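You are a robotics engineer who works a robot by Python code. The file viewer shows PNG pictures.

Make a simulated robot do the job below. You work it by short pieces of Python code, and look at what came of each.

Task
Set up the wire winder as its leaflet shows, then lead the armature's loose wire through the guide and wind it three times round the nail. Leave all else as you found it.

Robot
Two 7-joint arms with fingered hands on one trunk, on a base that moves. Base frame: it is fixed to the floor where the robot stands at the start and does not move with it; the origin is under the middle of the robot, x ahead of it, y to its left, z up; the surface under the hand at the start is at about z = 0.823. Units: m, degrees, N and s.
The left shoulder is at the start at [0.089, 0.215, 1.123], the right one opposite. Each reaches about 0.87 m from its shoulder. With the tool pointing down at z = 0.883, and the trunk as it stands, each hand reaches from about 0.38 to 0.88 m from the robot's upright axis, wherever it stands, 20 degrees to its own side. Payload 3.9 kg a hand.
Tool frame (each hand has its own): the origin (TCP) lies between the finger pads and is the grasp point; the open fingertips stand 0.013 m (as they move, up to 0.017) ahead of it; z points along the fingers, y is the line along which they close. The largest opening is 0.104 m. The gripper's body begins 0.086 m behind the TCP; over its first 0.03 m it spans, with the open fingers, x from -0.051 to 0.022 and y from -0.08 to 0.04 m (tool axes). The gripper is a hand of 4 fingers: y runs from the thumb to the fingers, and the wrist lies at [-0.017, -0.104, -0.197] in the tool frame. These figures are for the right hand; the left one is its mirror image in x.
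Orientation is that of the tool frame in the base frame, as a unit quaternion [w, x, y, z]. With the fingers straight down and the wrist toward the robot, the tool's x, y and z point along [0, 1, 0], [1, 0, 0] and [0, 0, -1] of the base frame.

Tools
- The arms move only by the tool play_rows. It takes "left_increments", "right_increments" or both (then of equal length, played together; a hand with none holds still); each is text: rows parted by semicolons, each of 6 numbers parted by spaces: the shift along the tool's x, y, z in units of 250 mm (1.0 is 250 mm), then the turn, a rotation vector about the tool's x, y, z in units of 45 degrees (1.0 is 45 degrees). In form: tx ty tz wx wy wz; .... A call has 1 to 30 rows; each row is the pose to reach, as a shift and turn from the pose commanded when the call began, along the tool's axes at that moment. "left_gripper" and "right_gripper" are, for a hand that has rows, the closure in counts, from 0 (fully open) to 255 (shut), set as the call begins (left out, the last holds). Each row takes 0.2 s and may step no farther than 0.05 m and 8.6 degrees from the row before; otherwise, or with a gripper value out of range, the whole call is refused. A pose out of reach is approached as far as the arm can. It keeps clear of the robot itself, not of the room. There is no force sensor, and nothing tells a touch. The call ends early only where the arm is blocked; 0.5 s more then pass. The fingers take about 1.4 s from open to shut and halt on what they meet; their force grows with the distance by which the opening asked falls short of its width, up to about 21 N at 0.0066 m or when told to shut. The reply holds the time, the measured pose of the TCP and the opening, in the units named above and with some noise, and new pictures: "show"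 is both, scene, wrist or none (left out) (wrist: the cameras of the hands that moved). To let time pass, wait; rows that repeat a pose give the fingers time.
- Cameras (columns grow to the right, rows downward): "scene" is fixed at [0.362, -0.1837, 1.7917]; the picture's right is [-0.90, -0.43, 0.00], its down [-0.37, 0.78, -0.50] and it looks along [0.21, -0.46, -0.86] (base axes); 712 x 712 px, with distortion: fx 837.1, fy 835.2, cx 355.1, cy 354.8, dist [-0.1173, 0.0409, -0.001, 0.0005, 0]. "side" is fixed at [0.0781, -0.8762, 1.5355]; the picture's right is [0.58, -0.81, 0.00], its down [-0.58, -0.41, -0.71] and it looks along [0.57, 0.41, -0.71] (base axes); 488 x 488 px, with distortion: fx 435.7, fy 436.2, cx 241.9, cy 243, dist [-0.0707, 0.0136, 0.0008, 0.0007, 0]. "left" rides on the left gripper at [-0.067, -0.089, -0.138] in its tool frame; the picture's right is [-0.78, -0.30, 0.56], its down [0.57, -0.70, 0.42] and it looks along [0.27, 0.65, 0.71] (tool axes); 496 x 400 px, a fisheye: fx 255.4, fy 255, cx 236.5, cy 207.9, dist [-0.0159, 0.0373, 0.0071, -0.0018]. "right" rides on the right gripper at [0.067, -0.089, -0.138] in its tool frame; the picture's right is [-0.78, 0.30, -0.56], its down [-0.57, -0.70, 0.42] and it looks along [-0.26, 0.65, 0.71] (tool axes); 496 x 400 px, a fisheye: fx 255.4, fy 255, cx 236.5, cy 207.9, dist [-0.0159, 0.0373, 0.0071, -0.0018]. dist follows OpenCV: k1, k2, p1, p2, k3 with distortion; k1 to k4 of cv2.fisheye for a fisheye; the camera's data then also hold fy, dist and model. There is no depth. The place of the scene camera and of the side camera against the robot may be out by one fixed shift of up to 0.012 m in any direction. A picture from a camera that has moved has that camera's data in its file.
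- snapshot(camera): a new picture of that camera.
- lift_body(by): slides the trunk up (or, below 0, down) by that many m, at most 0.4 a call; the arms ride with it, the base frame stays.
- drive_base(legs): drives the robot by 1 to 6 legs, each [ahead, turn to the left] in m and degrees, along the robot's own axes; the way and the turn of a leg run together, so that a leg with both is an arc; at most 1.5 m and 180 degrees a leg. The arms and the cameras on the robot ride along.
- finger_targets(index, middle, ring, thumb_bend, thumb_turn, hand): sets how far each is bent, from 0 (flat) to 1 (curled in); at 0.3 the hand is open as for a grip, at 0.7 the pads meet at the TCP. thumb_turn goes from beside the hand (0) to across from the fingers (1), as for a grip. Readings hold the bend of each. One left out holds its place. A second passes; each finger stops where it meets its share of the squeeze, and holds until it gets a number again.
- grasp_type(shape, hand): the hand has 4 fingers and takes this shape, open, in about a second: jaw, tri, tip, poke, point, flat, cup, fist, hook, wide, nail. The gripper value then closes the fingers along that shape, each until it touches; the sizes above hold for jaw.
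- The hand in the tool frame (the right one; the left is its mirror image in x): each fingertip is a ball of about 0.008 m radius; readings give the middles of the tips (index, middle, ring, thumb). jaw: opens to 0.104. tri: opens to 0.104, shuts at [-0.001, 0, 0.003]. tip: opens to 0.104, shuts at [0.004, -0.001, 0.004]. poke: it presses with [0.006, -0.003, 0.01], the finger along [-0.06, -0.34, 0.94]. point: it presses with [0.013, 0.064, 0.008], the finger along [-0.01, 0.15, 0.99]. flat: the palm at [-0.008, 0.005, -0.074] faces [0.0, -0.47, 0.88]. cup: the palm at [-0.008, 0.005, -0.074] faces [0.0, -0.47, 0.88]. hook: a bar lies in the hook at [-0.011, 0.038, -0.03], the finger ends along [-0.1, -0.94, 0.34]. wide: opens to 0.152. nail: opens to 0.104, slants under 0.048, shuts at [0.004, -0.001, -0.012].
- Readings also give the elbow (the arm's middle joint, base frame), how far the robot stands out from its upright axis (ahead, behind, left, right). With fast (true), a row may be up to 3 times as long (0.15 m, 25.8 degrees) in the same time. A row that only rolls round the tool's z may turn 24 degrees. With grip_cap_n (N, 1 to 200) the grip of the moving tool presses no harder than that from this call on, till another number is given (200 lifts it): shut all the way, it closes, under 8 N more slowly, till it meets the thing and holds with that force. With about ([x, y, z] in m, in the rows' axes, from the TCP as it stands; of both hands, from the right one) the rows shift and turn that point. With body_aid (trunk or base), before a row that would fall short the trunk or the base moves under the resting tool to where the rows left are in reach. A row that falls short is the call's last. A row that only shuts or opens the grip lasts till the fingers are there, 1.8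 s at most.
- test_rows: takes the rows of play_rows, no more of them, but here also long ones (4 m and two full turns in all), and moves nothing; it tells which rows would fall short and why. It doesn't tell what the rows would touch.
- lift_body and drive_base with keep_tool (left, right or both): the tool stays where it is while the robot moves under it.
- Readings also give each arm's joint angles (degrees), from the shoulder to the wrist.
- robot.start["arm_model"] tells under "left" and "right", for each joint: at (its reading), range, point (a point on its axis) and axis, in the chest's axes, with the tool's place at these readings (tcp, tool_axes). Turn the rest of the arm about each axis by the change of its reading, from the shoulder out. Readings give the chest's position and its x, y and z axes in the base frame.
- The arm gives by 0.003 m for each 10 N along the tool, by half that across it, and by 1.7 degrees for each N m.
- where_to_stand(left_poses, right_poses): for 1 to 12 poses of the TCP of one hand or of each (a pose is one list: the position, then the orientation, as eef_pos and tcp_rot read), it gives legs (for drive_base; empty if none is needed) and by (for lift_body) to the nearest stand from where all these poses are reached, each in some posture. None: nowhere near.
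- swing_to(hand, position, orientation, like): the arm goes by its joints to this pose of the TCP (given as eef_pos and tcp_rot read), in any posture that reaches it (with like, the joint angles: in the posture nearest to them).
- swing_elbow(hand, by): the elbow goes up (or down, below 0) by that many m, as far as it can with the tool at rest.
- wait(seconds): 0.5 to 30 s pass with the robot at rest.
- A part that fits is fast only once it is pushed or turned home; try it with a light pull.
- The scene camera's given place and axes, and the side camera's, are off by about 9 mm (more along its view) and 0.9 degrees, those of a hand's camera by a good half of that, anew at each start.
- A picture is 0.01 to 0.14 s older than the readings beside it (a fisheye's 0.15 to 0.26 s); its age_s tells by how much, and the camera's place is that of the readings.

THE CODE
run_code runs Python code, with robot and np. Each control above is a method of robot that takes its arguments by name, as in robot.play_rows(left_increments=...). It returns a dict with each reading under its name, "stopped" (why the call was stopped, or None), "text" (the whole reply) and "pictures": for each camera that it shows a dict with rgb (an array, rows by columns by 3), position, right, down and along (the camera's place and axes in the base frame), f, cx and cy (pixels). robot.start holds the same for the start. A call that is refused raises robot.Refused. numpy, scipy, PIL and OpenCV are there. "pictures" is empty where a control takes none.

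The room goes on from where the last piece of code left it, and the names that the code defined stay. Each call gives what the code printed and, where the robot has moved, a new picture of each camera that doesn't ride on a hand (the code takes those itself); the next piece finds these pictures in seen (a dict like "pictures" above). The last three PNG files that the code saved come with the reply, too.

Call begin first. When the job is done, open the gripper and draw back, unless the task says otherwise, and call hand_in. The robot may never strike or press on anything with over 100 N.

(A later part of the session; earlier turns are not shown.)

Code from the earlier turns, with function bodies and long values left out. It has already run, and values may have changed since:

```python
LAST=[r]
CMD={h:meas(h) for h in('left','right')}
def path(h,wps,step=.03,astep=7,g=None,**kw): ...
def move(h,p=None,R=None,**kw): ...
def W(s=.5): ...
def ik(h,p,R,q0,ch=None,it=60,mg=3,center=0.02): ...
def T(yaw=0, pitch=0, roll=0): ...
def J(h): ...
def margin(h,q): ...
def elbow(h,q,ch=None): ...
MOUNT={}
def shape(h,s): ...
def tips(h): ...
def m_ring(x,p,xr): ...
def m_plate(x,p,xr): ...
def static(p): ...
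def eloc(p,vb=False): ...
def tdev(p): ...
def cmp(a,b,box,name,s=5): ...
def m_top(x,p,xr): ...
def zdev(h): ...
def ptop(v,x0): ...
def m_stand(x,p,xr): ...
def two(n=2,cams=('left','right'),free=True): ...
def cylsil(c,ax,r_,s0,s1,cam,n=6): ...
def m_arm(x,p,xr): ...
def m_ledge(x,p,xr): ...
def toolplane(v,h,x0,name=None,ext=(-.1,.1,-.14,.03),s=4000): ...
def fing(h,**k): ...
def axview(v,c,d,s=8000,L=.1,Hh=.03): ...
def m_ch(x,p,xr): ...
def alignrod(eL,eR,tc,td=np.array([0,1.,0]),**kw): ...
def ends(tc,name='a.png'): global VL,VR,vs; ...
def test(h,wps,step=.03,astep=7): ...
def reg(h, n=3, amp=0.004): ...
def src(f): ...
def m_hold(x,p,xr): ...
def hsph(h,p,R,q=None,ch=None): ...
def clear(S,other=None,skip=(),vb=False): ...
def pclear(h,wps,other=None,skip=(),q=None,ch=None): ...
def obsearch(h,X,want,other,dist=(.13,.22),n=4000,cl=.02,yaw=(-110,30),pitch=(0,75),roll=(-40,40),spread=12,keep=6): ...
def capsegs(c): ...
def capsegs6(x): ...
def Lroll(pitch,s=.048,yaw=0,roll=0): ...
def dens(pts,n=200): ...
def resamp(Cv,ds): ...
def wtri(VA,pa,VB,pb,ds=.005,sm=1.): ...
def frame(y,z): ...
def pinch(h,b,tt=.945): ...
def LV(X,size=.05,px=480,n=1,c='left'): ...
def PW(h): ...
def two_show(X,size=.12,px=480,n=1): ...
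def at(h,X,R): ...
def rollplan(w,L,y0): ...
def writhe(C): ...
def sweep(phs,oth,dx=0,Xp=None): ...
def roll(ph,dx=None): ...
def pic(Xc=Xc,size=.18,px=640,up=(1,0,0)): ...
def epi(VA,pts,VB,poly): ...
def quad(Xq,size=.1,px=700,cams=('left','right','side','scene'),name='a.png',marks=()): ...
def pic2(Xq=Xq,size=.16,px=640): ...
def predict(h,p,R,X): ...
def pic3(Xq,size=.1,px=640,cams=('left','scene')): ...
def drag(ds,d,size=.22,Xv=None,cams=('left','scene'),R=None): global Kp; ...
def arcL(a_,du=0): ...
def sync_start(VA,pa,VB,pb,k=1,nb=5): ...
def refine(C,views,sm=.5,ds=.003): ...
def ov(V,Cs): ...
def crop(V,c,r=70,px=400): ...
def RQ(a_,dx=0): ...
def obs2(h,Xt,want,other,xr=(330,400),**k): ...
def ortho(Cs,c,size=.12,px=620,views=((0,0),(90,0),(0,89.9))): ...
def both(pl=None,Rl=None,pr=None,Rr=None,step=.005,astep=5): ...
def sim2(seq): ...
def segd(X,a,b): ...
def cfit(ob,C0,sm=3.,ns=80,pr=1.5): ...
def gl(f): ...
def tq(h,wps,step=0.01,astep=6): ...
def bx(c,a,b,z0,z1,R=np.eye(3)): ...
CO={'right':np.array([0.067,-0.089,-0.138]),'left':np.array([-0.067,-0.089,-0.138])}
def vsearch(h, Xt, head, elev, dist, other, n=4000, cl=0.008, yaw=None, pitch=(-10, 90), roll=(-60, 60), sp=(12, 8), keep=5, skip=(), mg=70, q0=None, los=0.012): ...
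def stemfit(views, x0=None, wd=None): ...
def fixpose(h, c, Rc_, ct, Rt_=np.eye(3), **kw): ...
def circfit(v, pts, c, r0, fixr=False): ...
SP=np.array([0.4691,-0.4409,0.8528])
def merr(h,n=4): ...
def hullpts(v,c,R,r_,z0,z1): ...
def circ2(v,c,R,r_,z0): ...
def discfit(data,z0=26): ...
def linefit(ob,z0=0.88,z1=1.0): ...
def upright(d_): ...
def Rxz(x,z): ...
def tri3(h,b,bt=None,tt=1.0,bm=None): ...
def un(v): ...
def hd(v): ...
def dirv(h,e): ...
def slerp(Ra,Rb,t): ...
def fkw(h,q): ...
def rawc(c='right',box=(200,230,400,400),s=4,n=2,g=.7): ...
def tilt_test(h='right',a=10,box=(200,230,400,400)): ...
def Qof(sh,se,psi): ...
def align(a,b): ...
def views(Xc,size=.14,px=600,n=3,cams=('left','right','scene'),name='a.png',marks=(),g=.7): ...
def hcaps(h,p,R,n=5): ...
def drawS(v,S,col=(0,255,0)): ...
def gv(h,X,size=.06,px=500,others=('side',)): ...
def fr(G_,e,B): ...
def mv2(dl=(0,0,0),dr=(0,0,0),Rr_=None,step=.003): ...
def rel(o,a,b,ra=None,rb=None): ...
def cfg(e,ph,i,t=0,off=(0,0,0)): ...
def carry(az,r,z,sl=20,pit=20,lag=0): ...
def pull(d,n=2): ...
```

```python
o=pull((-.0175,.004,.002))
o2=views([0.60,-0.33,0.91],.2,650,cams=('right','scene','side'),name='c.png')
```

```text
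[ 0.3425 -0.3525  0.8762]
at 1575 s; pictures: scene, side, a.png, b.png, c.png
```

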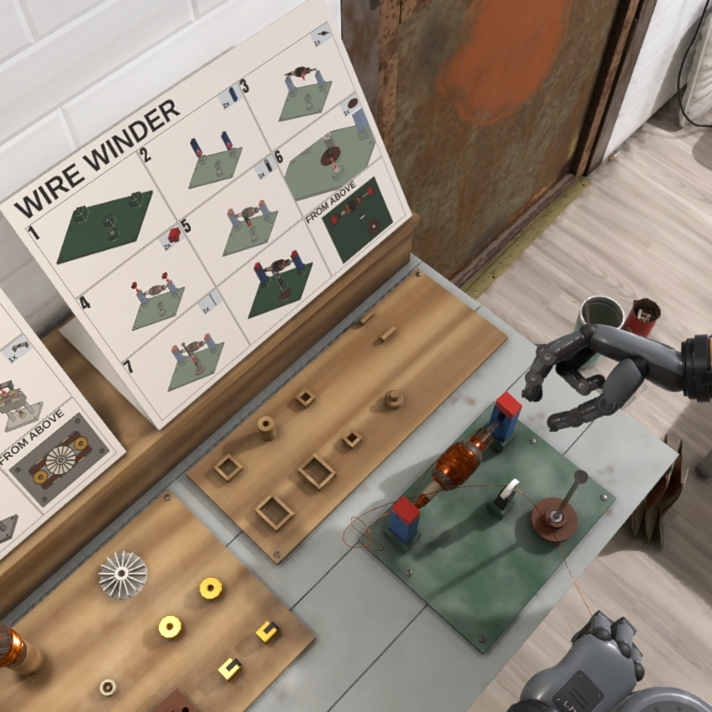

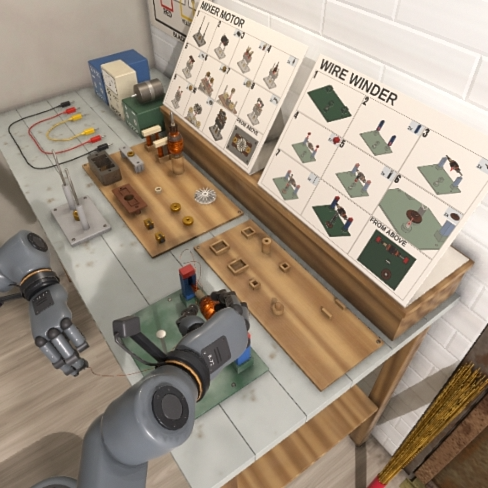

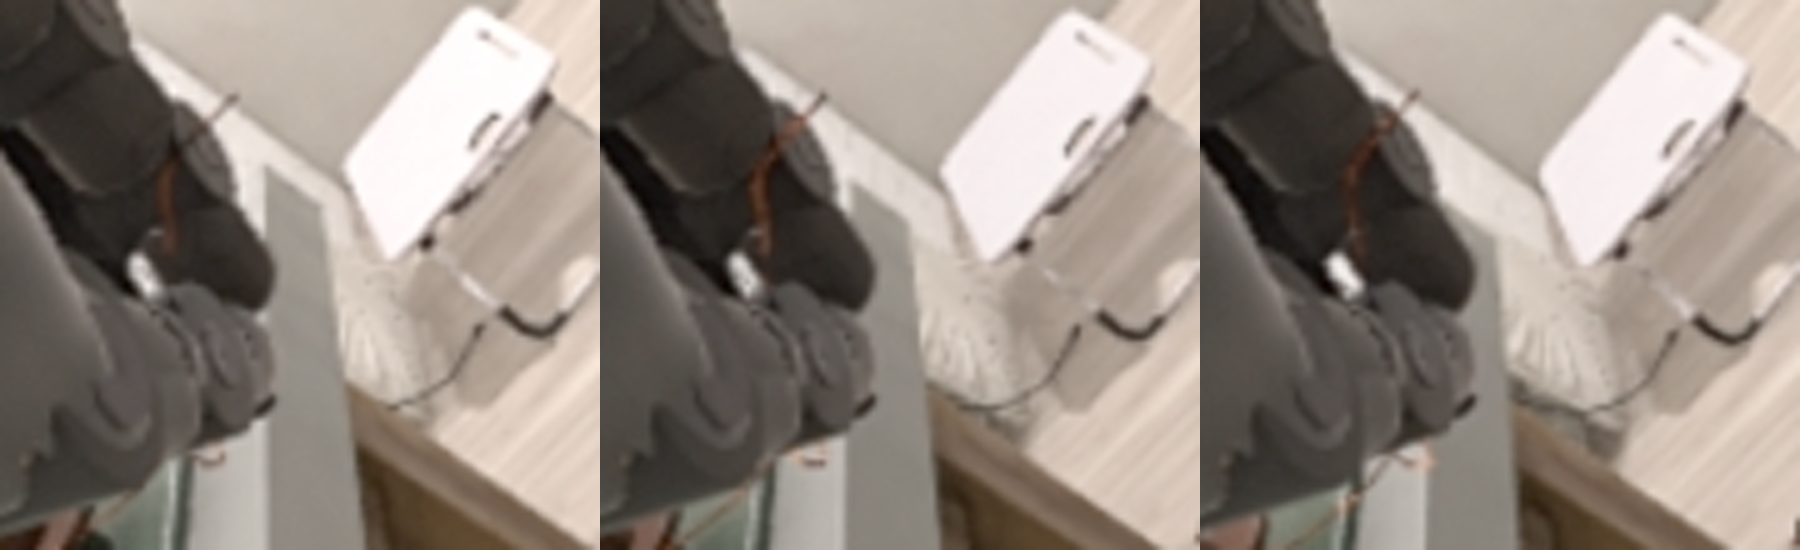

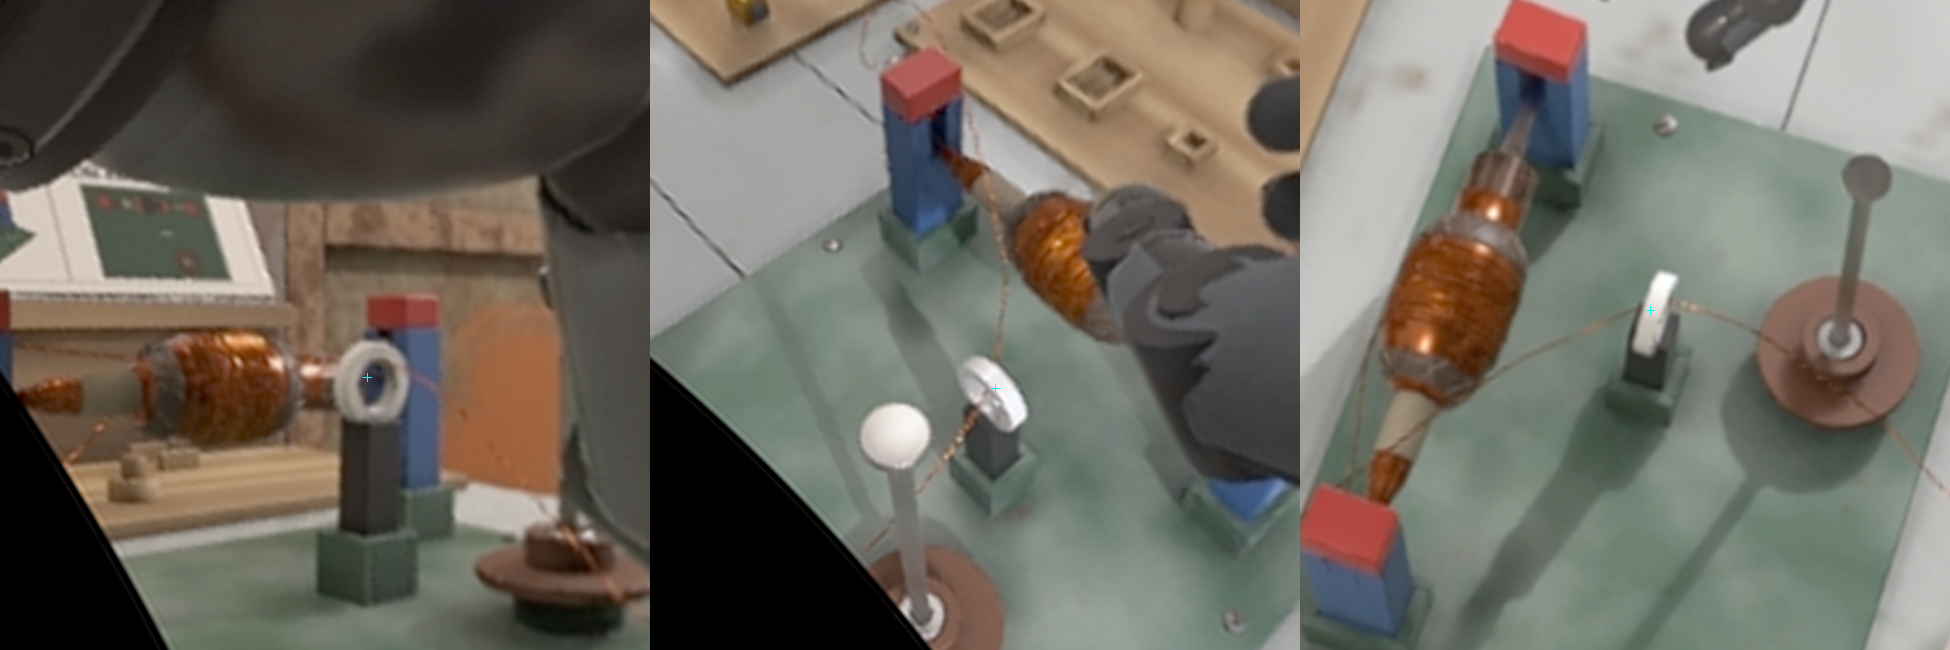

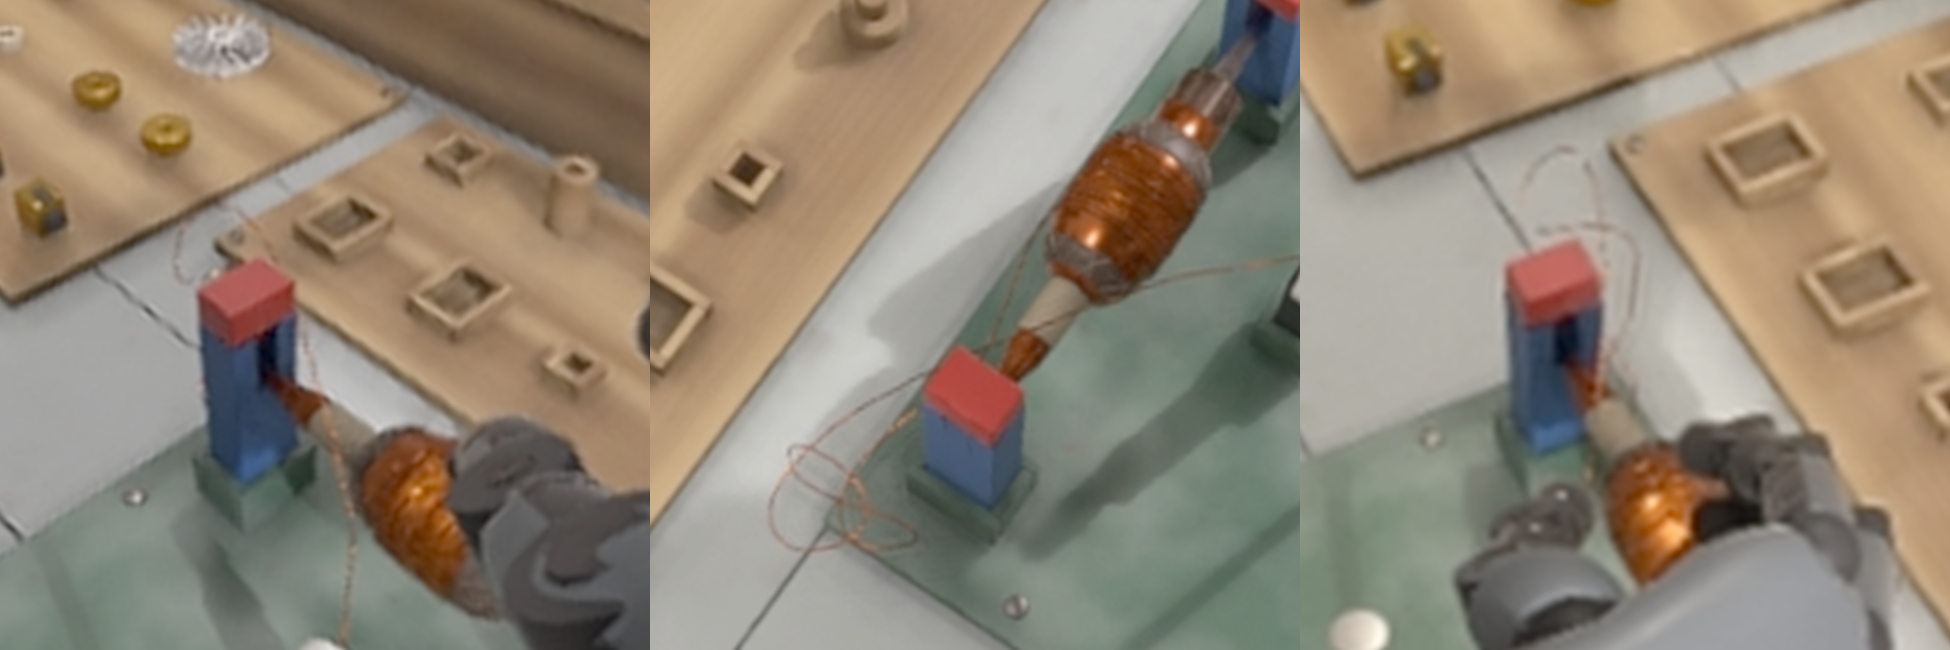

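```python
o=pull((-.019,.003,.006))
o2=views([0.60,-0.33,0.91],.2,650,cams=('right','scene','side'),name='c.png')
```

```text
[ 0.3235 -0.3495  0.8822]
at 1578 s; pictures: scene, side, a.png, b.png, c.png
```

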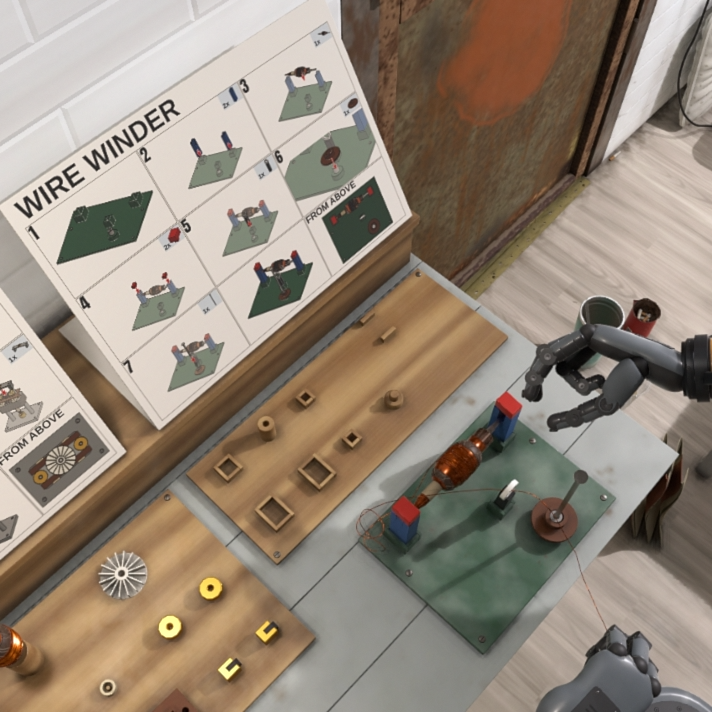

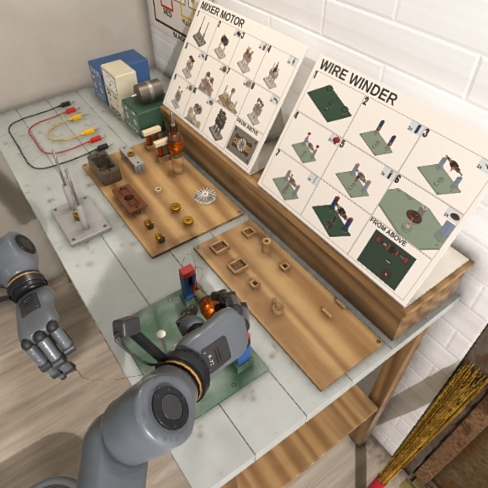

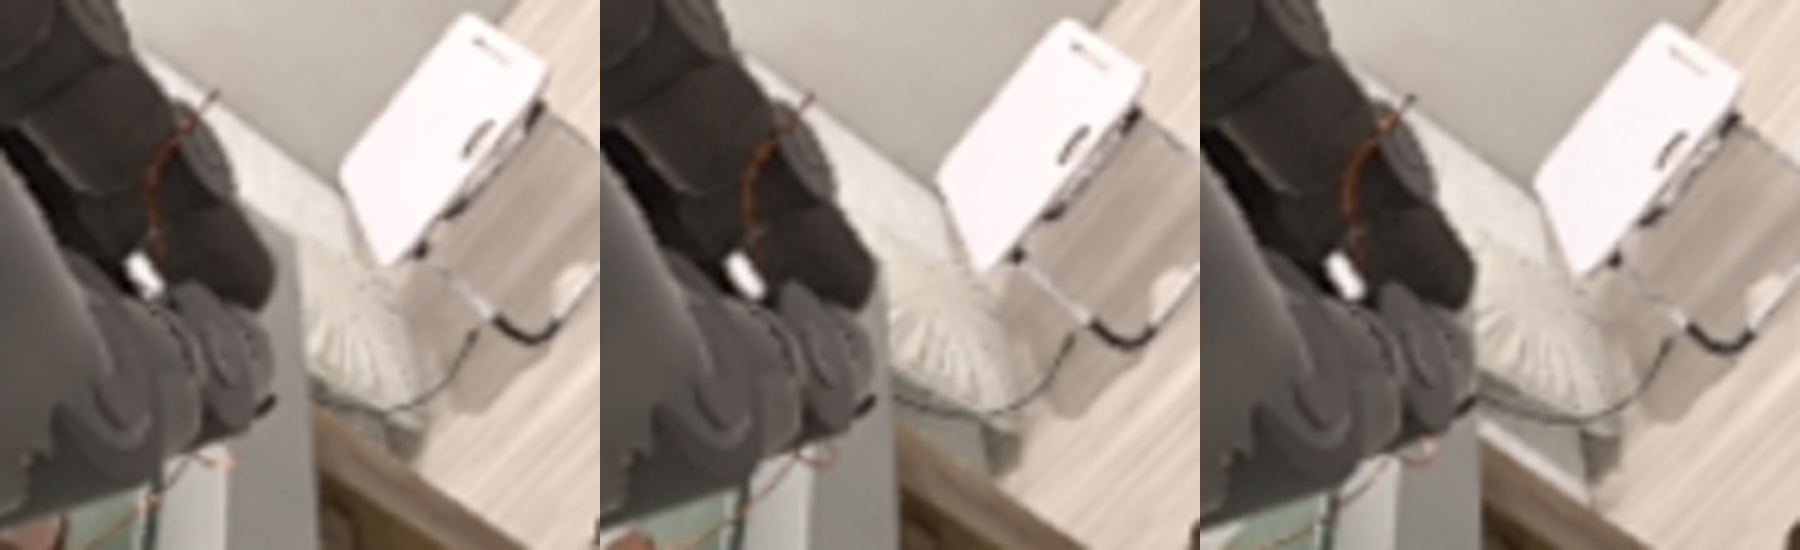

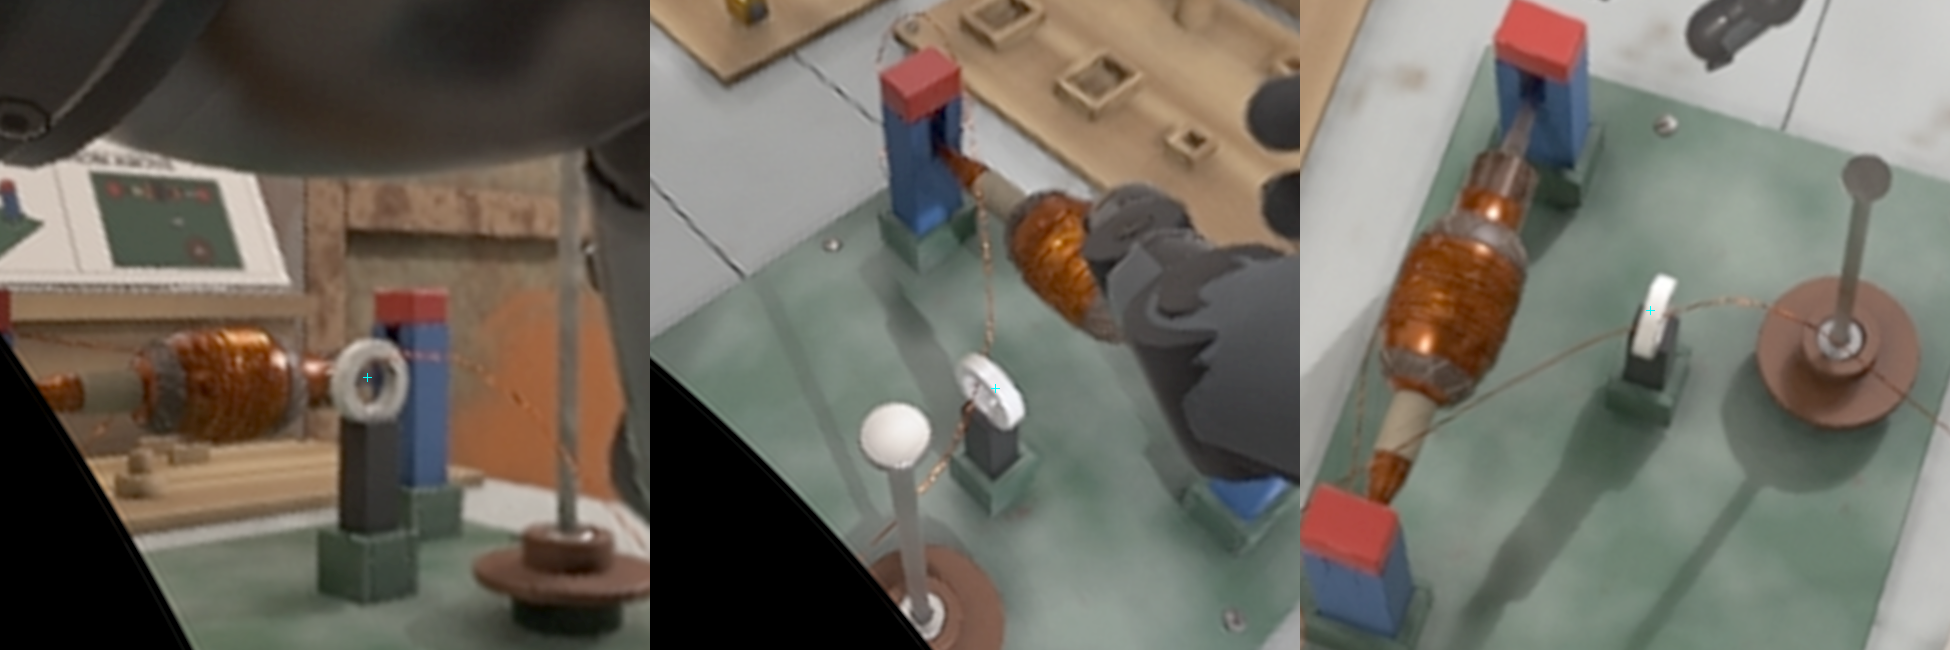

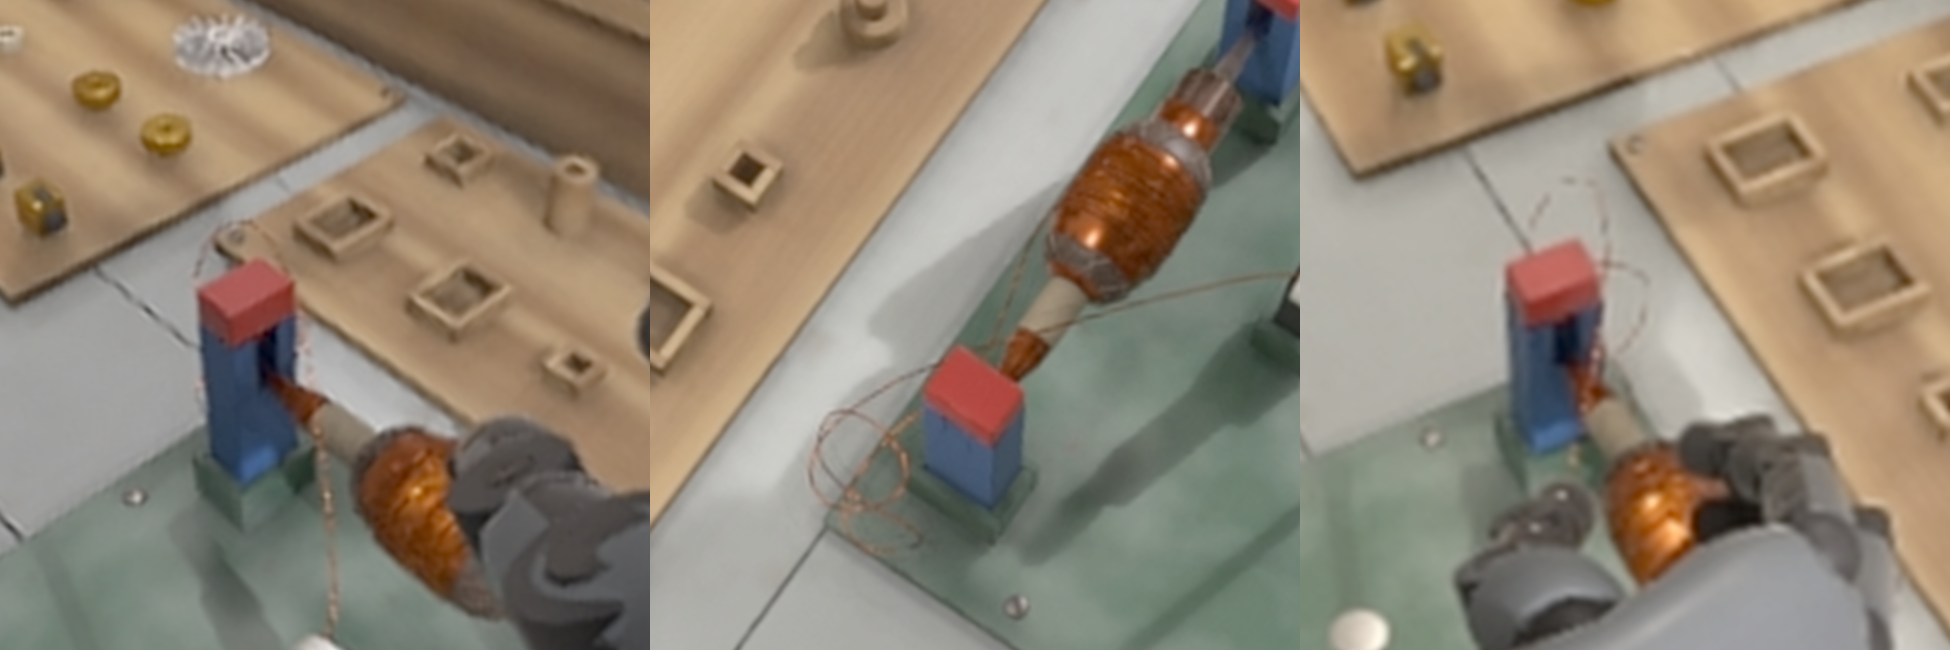

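```python
print(CO, MOUNT['right'][0])
r=epi(o[0],[(420,354),(470,363),(500,385),(545,425),(575,470),(610,505),(645,545)],o[2],[(380,309),(420,300),(470,305),(510,325),(570,372),(645,428)])
print(J('left'),J('right'),elbow('right',np.array(J('right')),None),elbow('left',np.array(J('left')),None))
```

```text
{'right': array([ 0.067, -0.089, -0.138]), 'left': array([-0.067, -0.089, -0.138])} [ 0.0686 -0.0915 -0.1395]
(420, 354) [((411, 301), [0.5081, -0.4197, 0.9012])]
(470, 363) [((465, 304), [0.4921, -0.4251, 0.899])]
(500, 385) [((499, 318), [0.4809, -0.4262, 0.8932])]
(545, 425) [((557, 361), [0.4601, -0.422, 0.8839])]
(575, 470) [((588, 387), [0.4487, -0.4209, 0.8732])]
(610, 505) [((624, 415), [0.435, -0.4181, 0.8664])]
(645, 545) []
[45.6, 80.8, -97.5, 126.6, 10.3, 27.2, 15.8] [20.2, 60.4, -43.9, 126.7, 9.9, -33.9, 117.8] [ 0.1525 -0.8562  1.0699] [0.1738 0.0903 1.1814]
at 1578 s; pictures: none, as the robot has not moved
```

```python
XN=np.array([SP[0],SP[1],.915])
pR=np.array([0.56,-0.70,1.03]);RR_=T(75,35,-35)
print(predict('right',pR,RR_,XN),pR+RR_@CO['right'])
wps=[(CMD['right'][0]+np.array([0.0,-.05,.04]),CMD['right'][1]),(pR,RR_)]
print(pclear('right',wps),tq('right',wps,.02))
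for pit in (0,10):
    q=np.array(J('left'));print('pit',pit)
    for az in range(150,350,30):
        p_,R_=carry(az,.16-.0001*(az-150),.965,15,pit+max(0,25-(az-150)/4),-10+max(0,(az-260)/2))
        q,e=ik('left',p_,R_,q,None,it=60);print(az,p_.round(3),np.round(q),round(e,4),round(margin('left',q)),clear(hsph('left',p_,R_,q),hsph('right',pR,RR_)))
```

```text
[66.8685 85.6059] [ 0.4006 -0.7771  1.0401]
(np.float64(0.062), 'nail', 'margin', 12, 'err', np.float64(0.0), array([  1.,  84., -22., 103.,  -1.,  31.,  43.])) every row is in reach
pit 0
150 [ 0.331 -0.361  0.965] [  75.   71. -104.  112.  -17.   51.   82.] 0.0 32 (np.float64(0.09793237233428462), 'nail')
180 [ 0.312 -0.441  0.965] [  81.   70. -109.  130.  -26.    9.  110.] 0.0001 14 (np.float64(0.0924641115011535), 'nail')
210 [ 0.336 -0.518  0.965] [  93.   50. -111.  136.    9.  -35.  110.] 0.0001 8 (np.float64(0.08725594392653427), 'nail')
240 [ 0.394 -0.572  0.965] [ 84.  32. -93. 123.  33. -66. 112.] 0.0 21 (np.float64(0.0823789157875052), 'nail')
270 [ 0.469 -0.589  0.965] [ 80.  20. -85. 106.  38. -81. 119.] 0.0 34 (np.float64(0.07865727408869261), 'nail')
300 [ 0.542 -0.566  0.965] [ 79.  17. -82.  93.  39. -85. 122.] 0.0 30 (np.float64(0.04806927918655077), 'other')
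330 [ 0.592 -0.512  0.965] [ 78.  19. -80.  87.  40. -90. 127.] 0.0 25 (np.float64(0.021815729910263773), 'postR')
pit 10
150 [ 0.331 -0.361  0.965] [  67.   72. -100.  111.   -9.   54.   73.] 0.0 33 (np.float64(0.10107777447555844), 'nail')
180 [ 0.312 -0.441  0.965] [ 58.  73. -94. 133. -14.   7.  87.] 0.0001 11 (np.float64(0.09615371293283634), 'nail')
210 [ 0.336 -0.518  0.965] [ 62.  52. -94. 137.  -3. -44.  94.] 0.0001 7 (np.float64(0.09062645199958422), 'nail')
240 [ 0.394 -0.572  0.965] [ 60.  26. -84. 123.   9. -79. 100.] 0.0 21 (np.float64(0.08533635629907405), 'nail')
270 [ 0.469 -0.589  0.965] [ 62.  12. -78. 103.  13. -93. 109.] 0.0 22 (np.float64(0.08026729102853117), 'nail')
300 [ 0.542 -0.566  0.965] [ 64.   8. -73.  89.  14. -96. 113.] 0.0 19 (np.float64(0.04517500696800966), 'other')
330 [ 0.592 -0.512  0.965] [  64.    8.  -69.   81.   13. -101.  117.] 0.0001 14 (np.float64(0.021815729910263773), 'postR')
at 1578 s; pictures: scene, side
```

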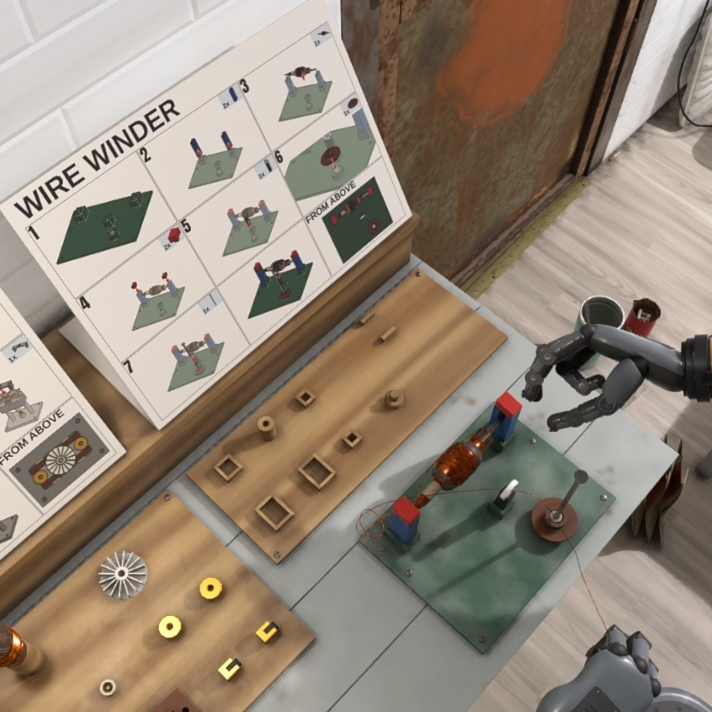

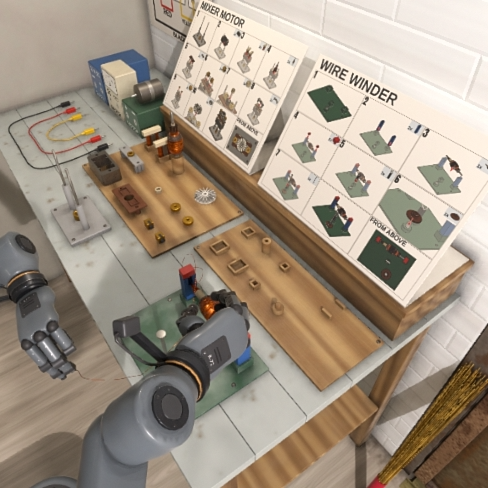

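```python
pR=np.array([0.60,-0.76,1.02]);RR_=T(88,35,-35)
print(predict('right',pR,RR_,XN),pR+RR_@CO['right'])
wps=[(CMD['right'][0]+np.array([0.0,-.05,.04]),CMD['right'][1]),(pR,RR_)]
print(pclear('right',wps),tq('right',wps,.02))
path('right',wps,step=.02)
shape('right','point');print(tips('right').round(4),LAST[0]['right_bend'],J('right'))
W(.5)
o=views(pR+np.array([0,0,.02]),.25,650,cams=('right','scene','side'),name='b.png')
```

```text
[92.9249 81.5017] [ 0.462  -0.871   1.0301]
(np.float64(0.062), 'nail', 'margin', 12, 'err', np.float64(0.0), array([ 34.,  80., -54.,  71.,   1.,  61.,  42.])) every row is in reach
[[ 0.0127  0.0661 -0.003 ]
 [-0.0112 -0.0079 -0.0512]
 [-0.0305 -0.0113 -0.0554]
 [ 0.0212  0.0305 -0.0243]] [0.27, 0.96, 0.96, 0.93, 0.84] [26.9, 74.3, -39.1, 68.9, -11.7, 62.7, 48.9]
at 1585 s; pictures: scene, side, b.png
```

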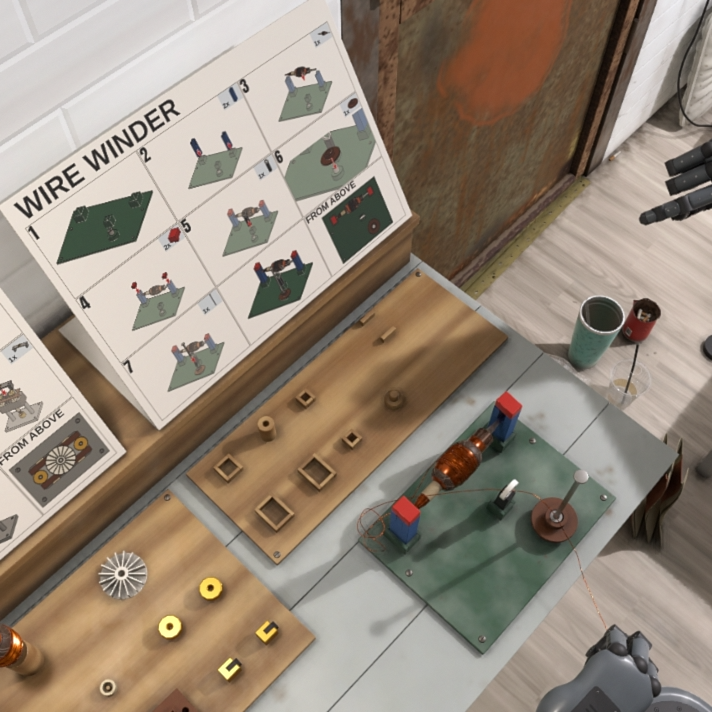

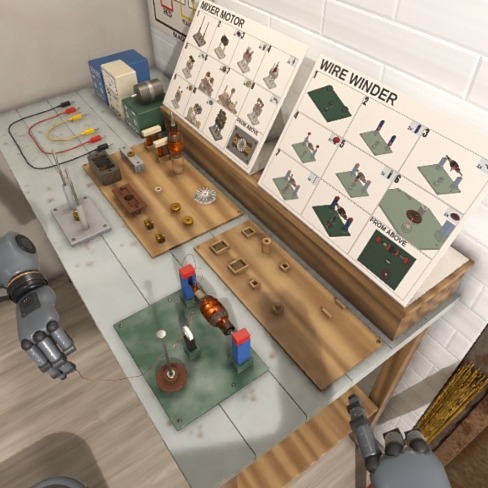

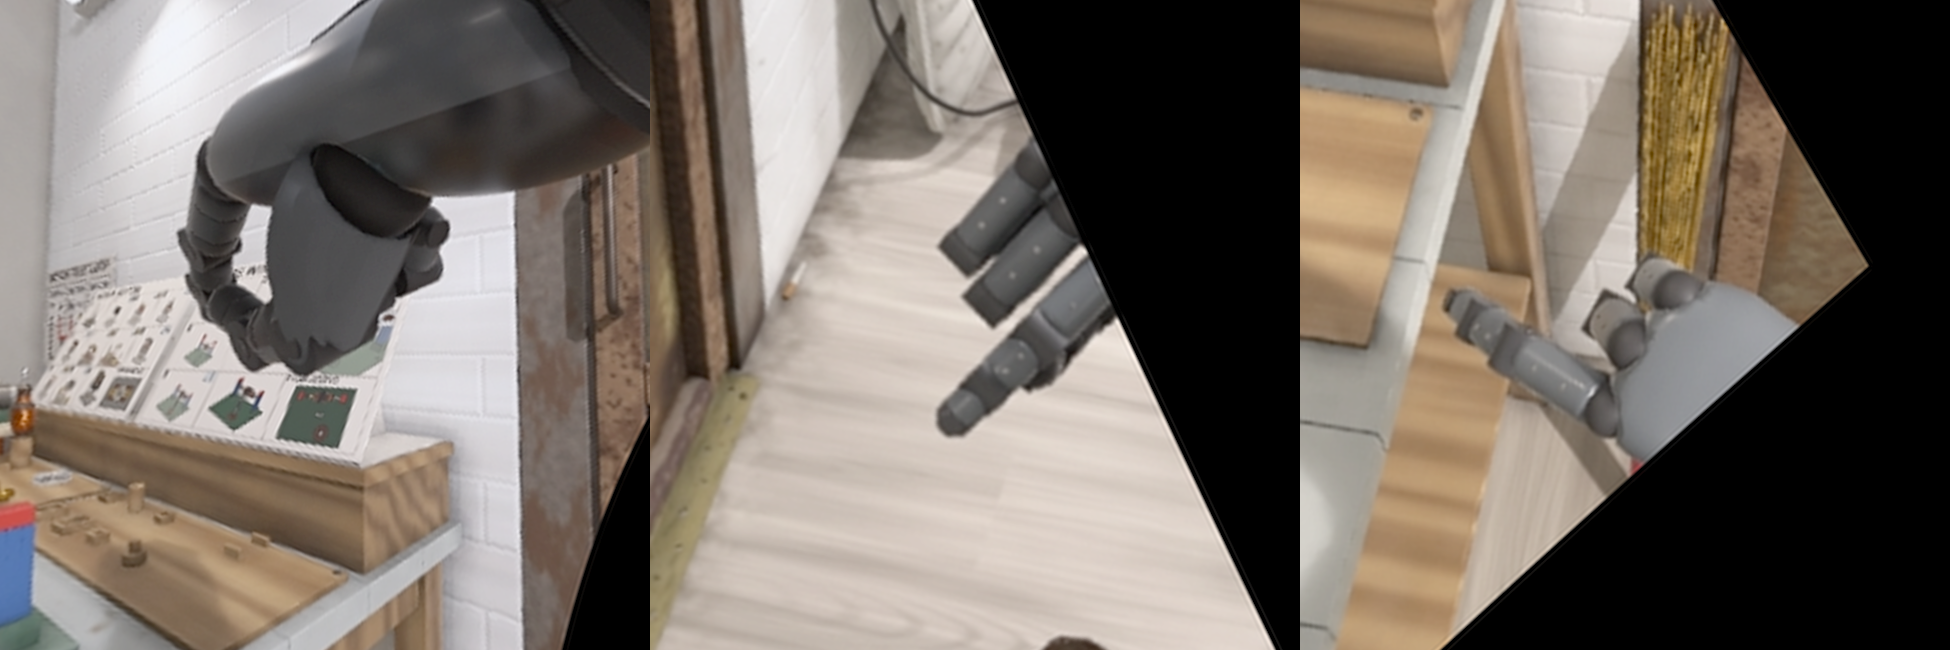

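```python
def nv(size=.16,cams=('left','right','scene','side'),name='b.png',px=600,X=None):
    return views(XN if X is None else X,size,px,2,cams,name)
p1,R1=carry(152,.166,.925,0,32,-15)
print(p1,tq('left',[(p1,R1)]))
move('left',p1,R1,step=.006,astep=3);W(.5)
o=nv(.24,px=700)
```

```text
[ 0.3225 -0.363   0.925 ] every row is in reach
at 1587 s; pictures: scene, side, b.png
```

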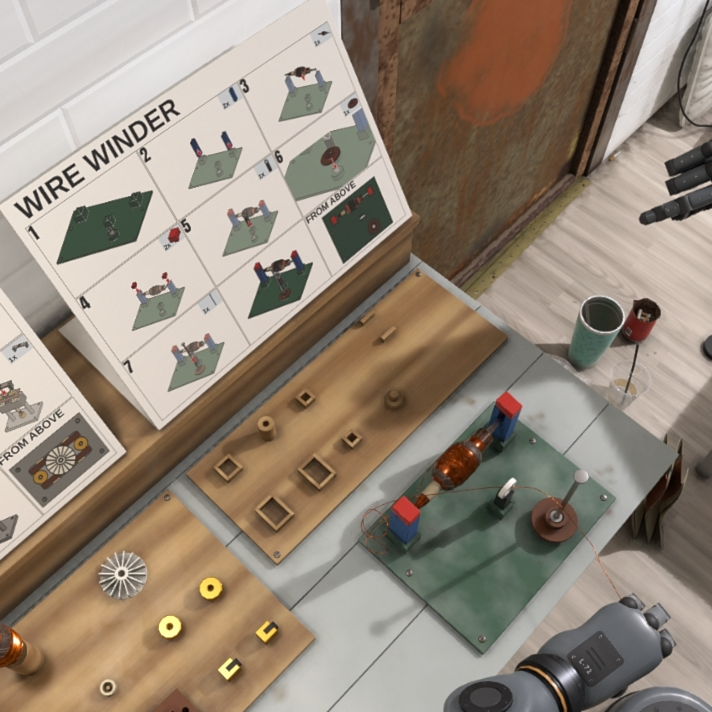

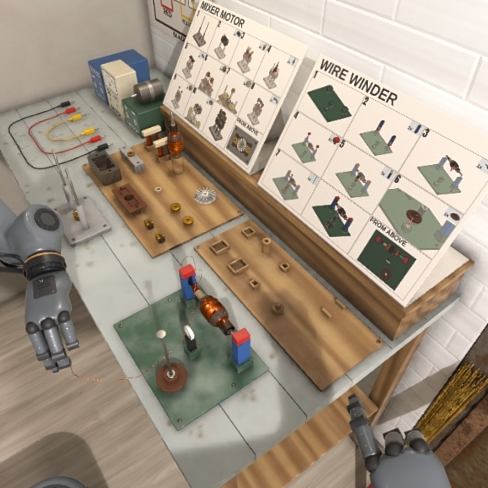

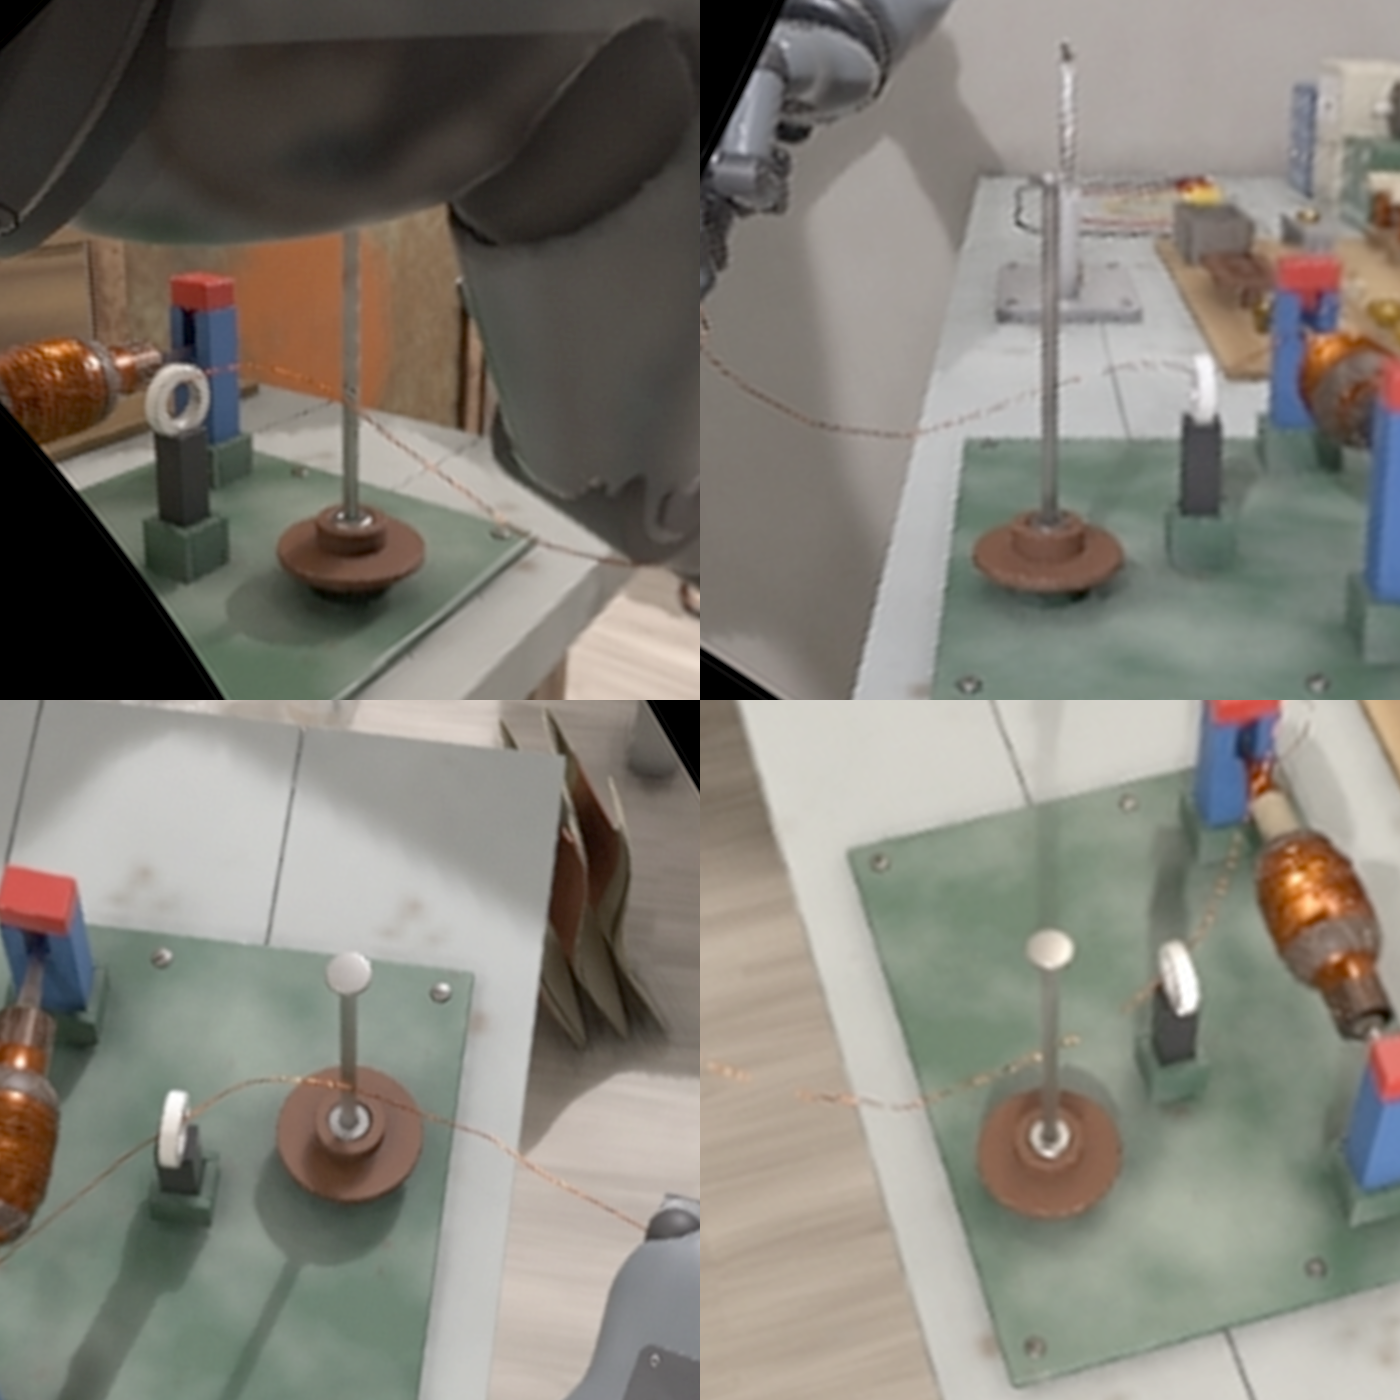

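```python
p1,R1=carry(160,.160,.985,5,25,-15)
print(p1,tq('left',[(p1,R1)]))
move('left',p1,R1,step=.006,astep=3);W(.5)
o=nv(.24,px=700)
```

```text
[ 0.3187 -0.3862  0.985 ] every row is in reach
at 1590 s; pictures: scene, side, b.png
```

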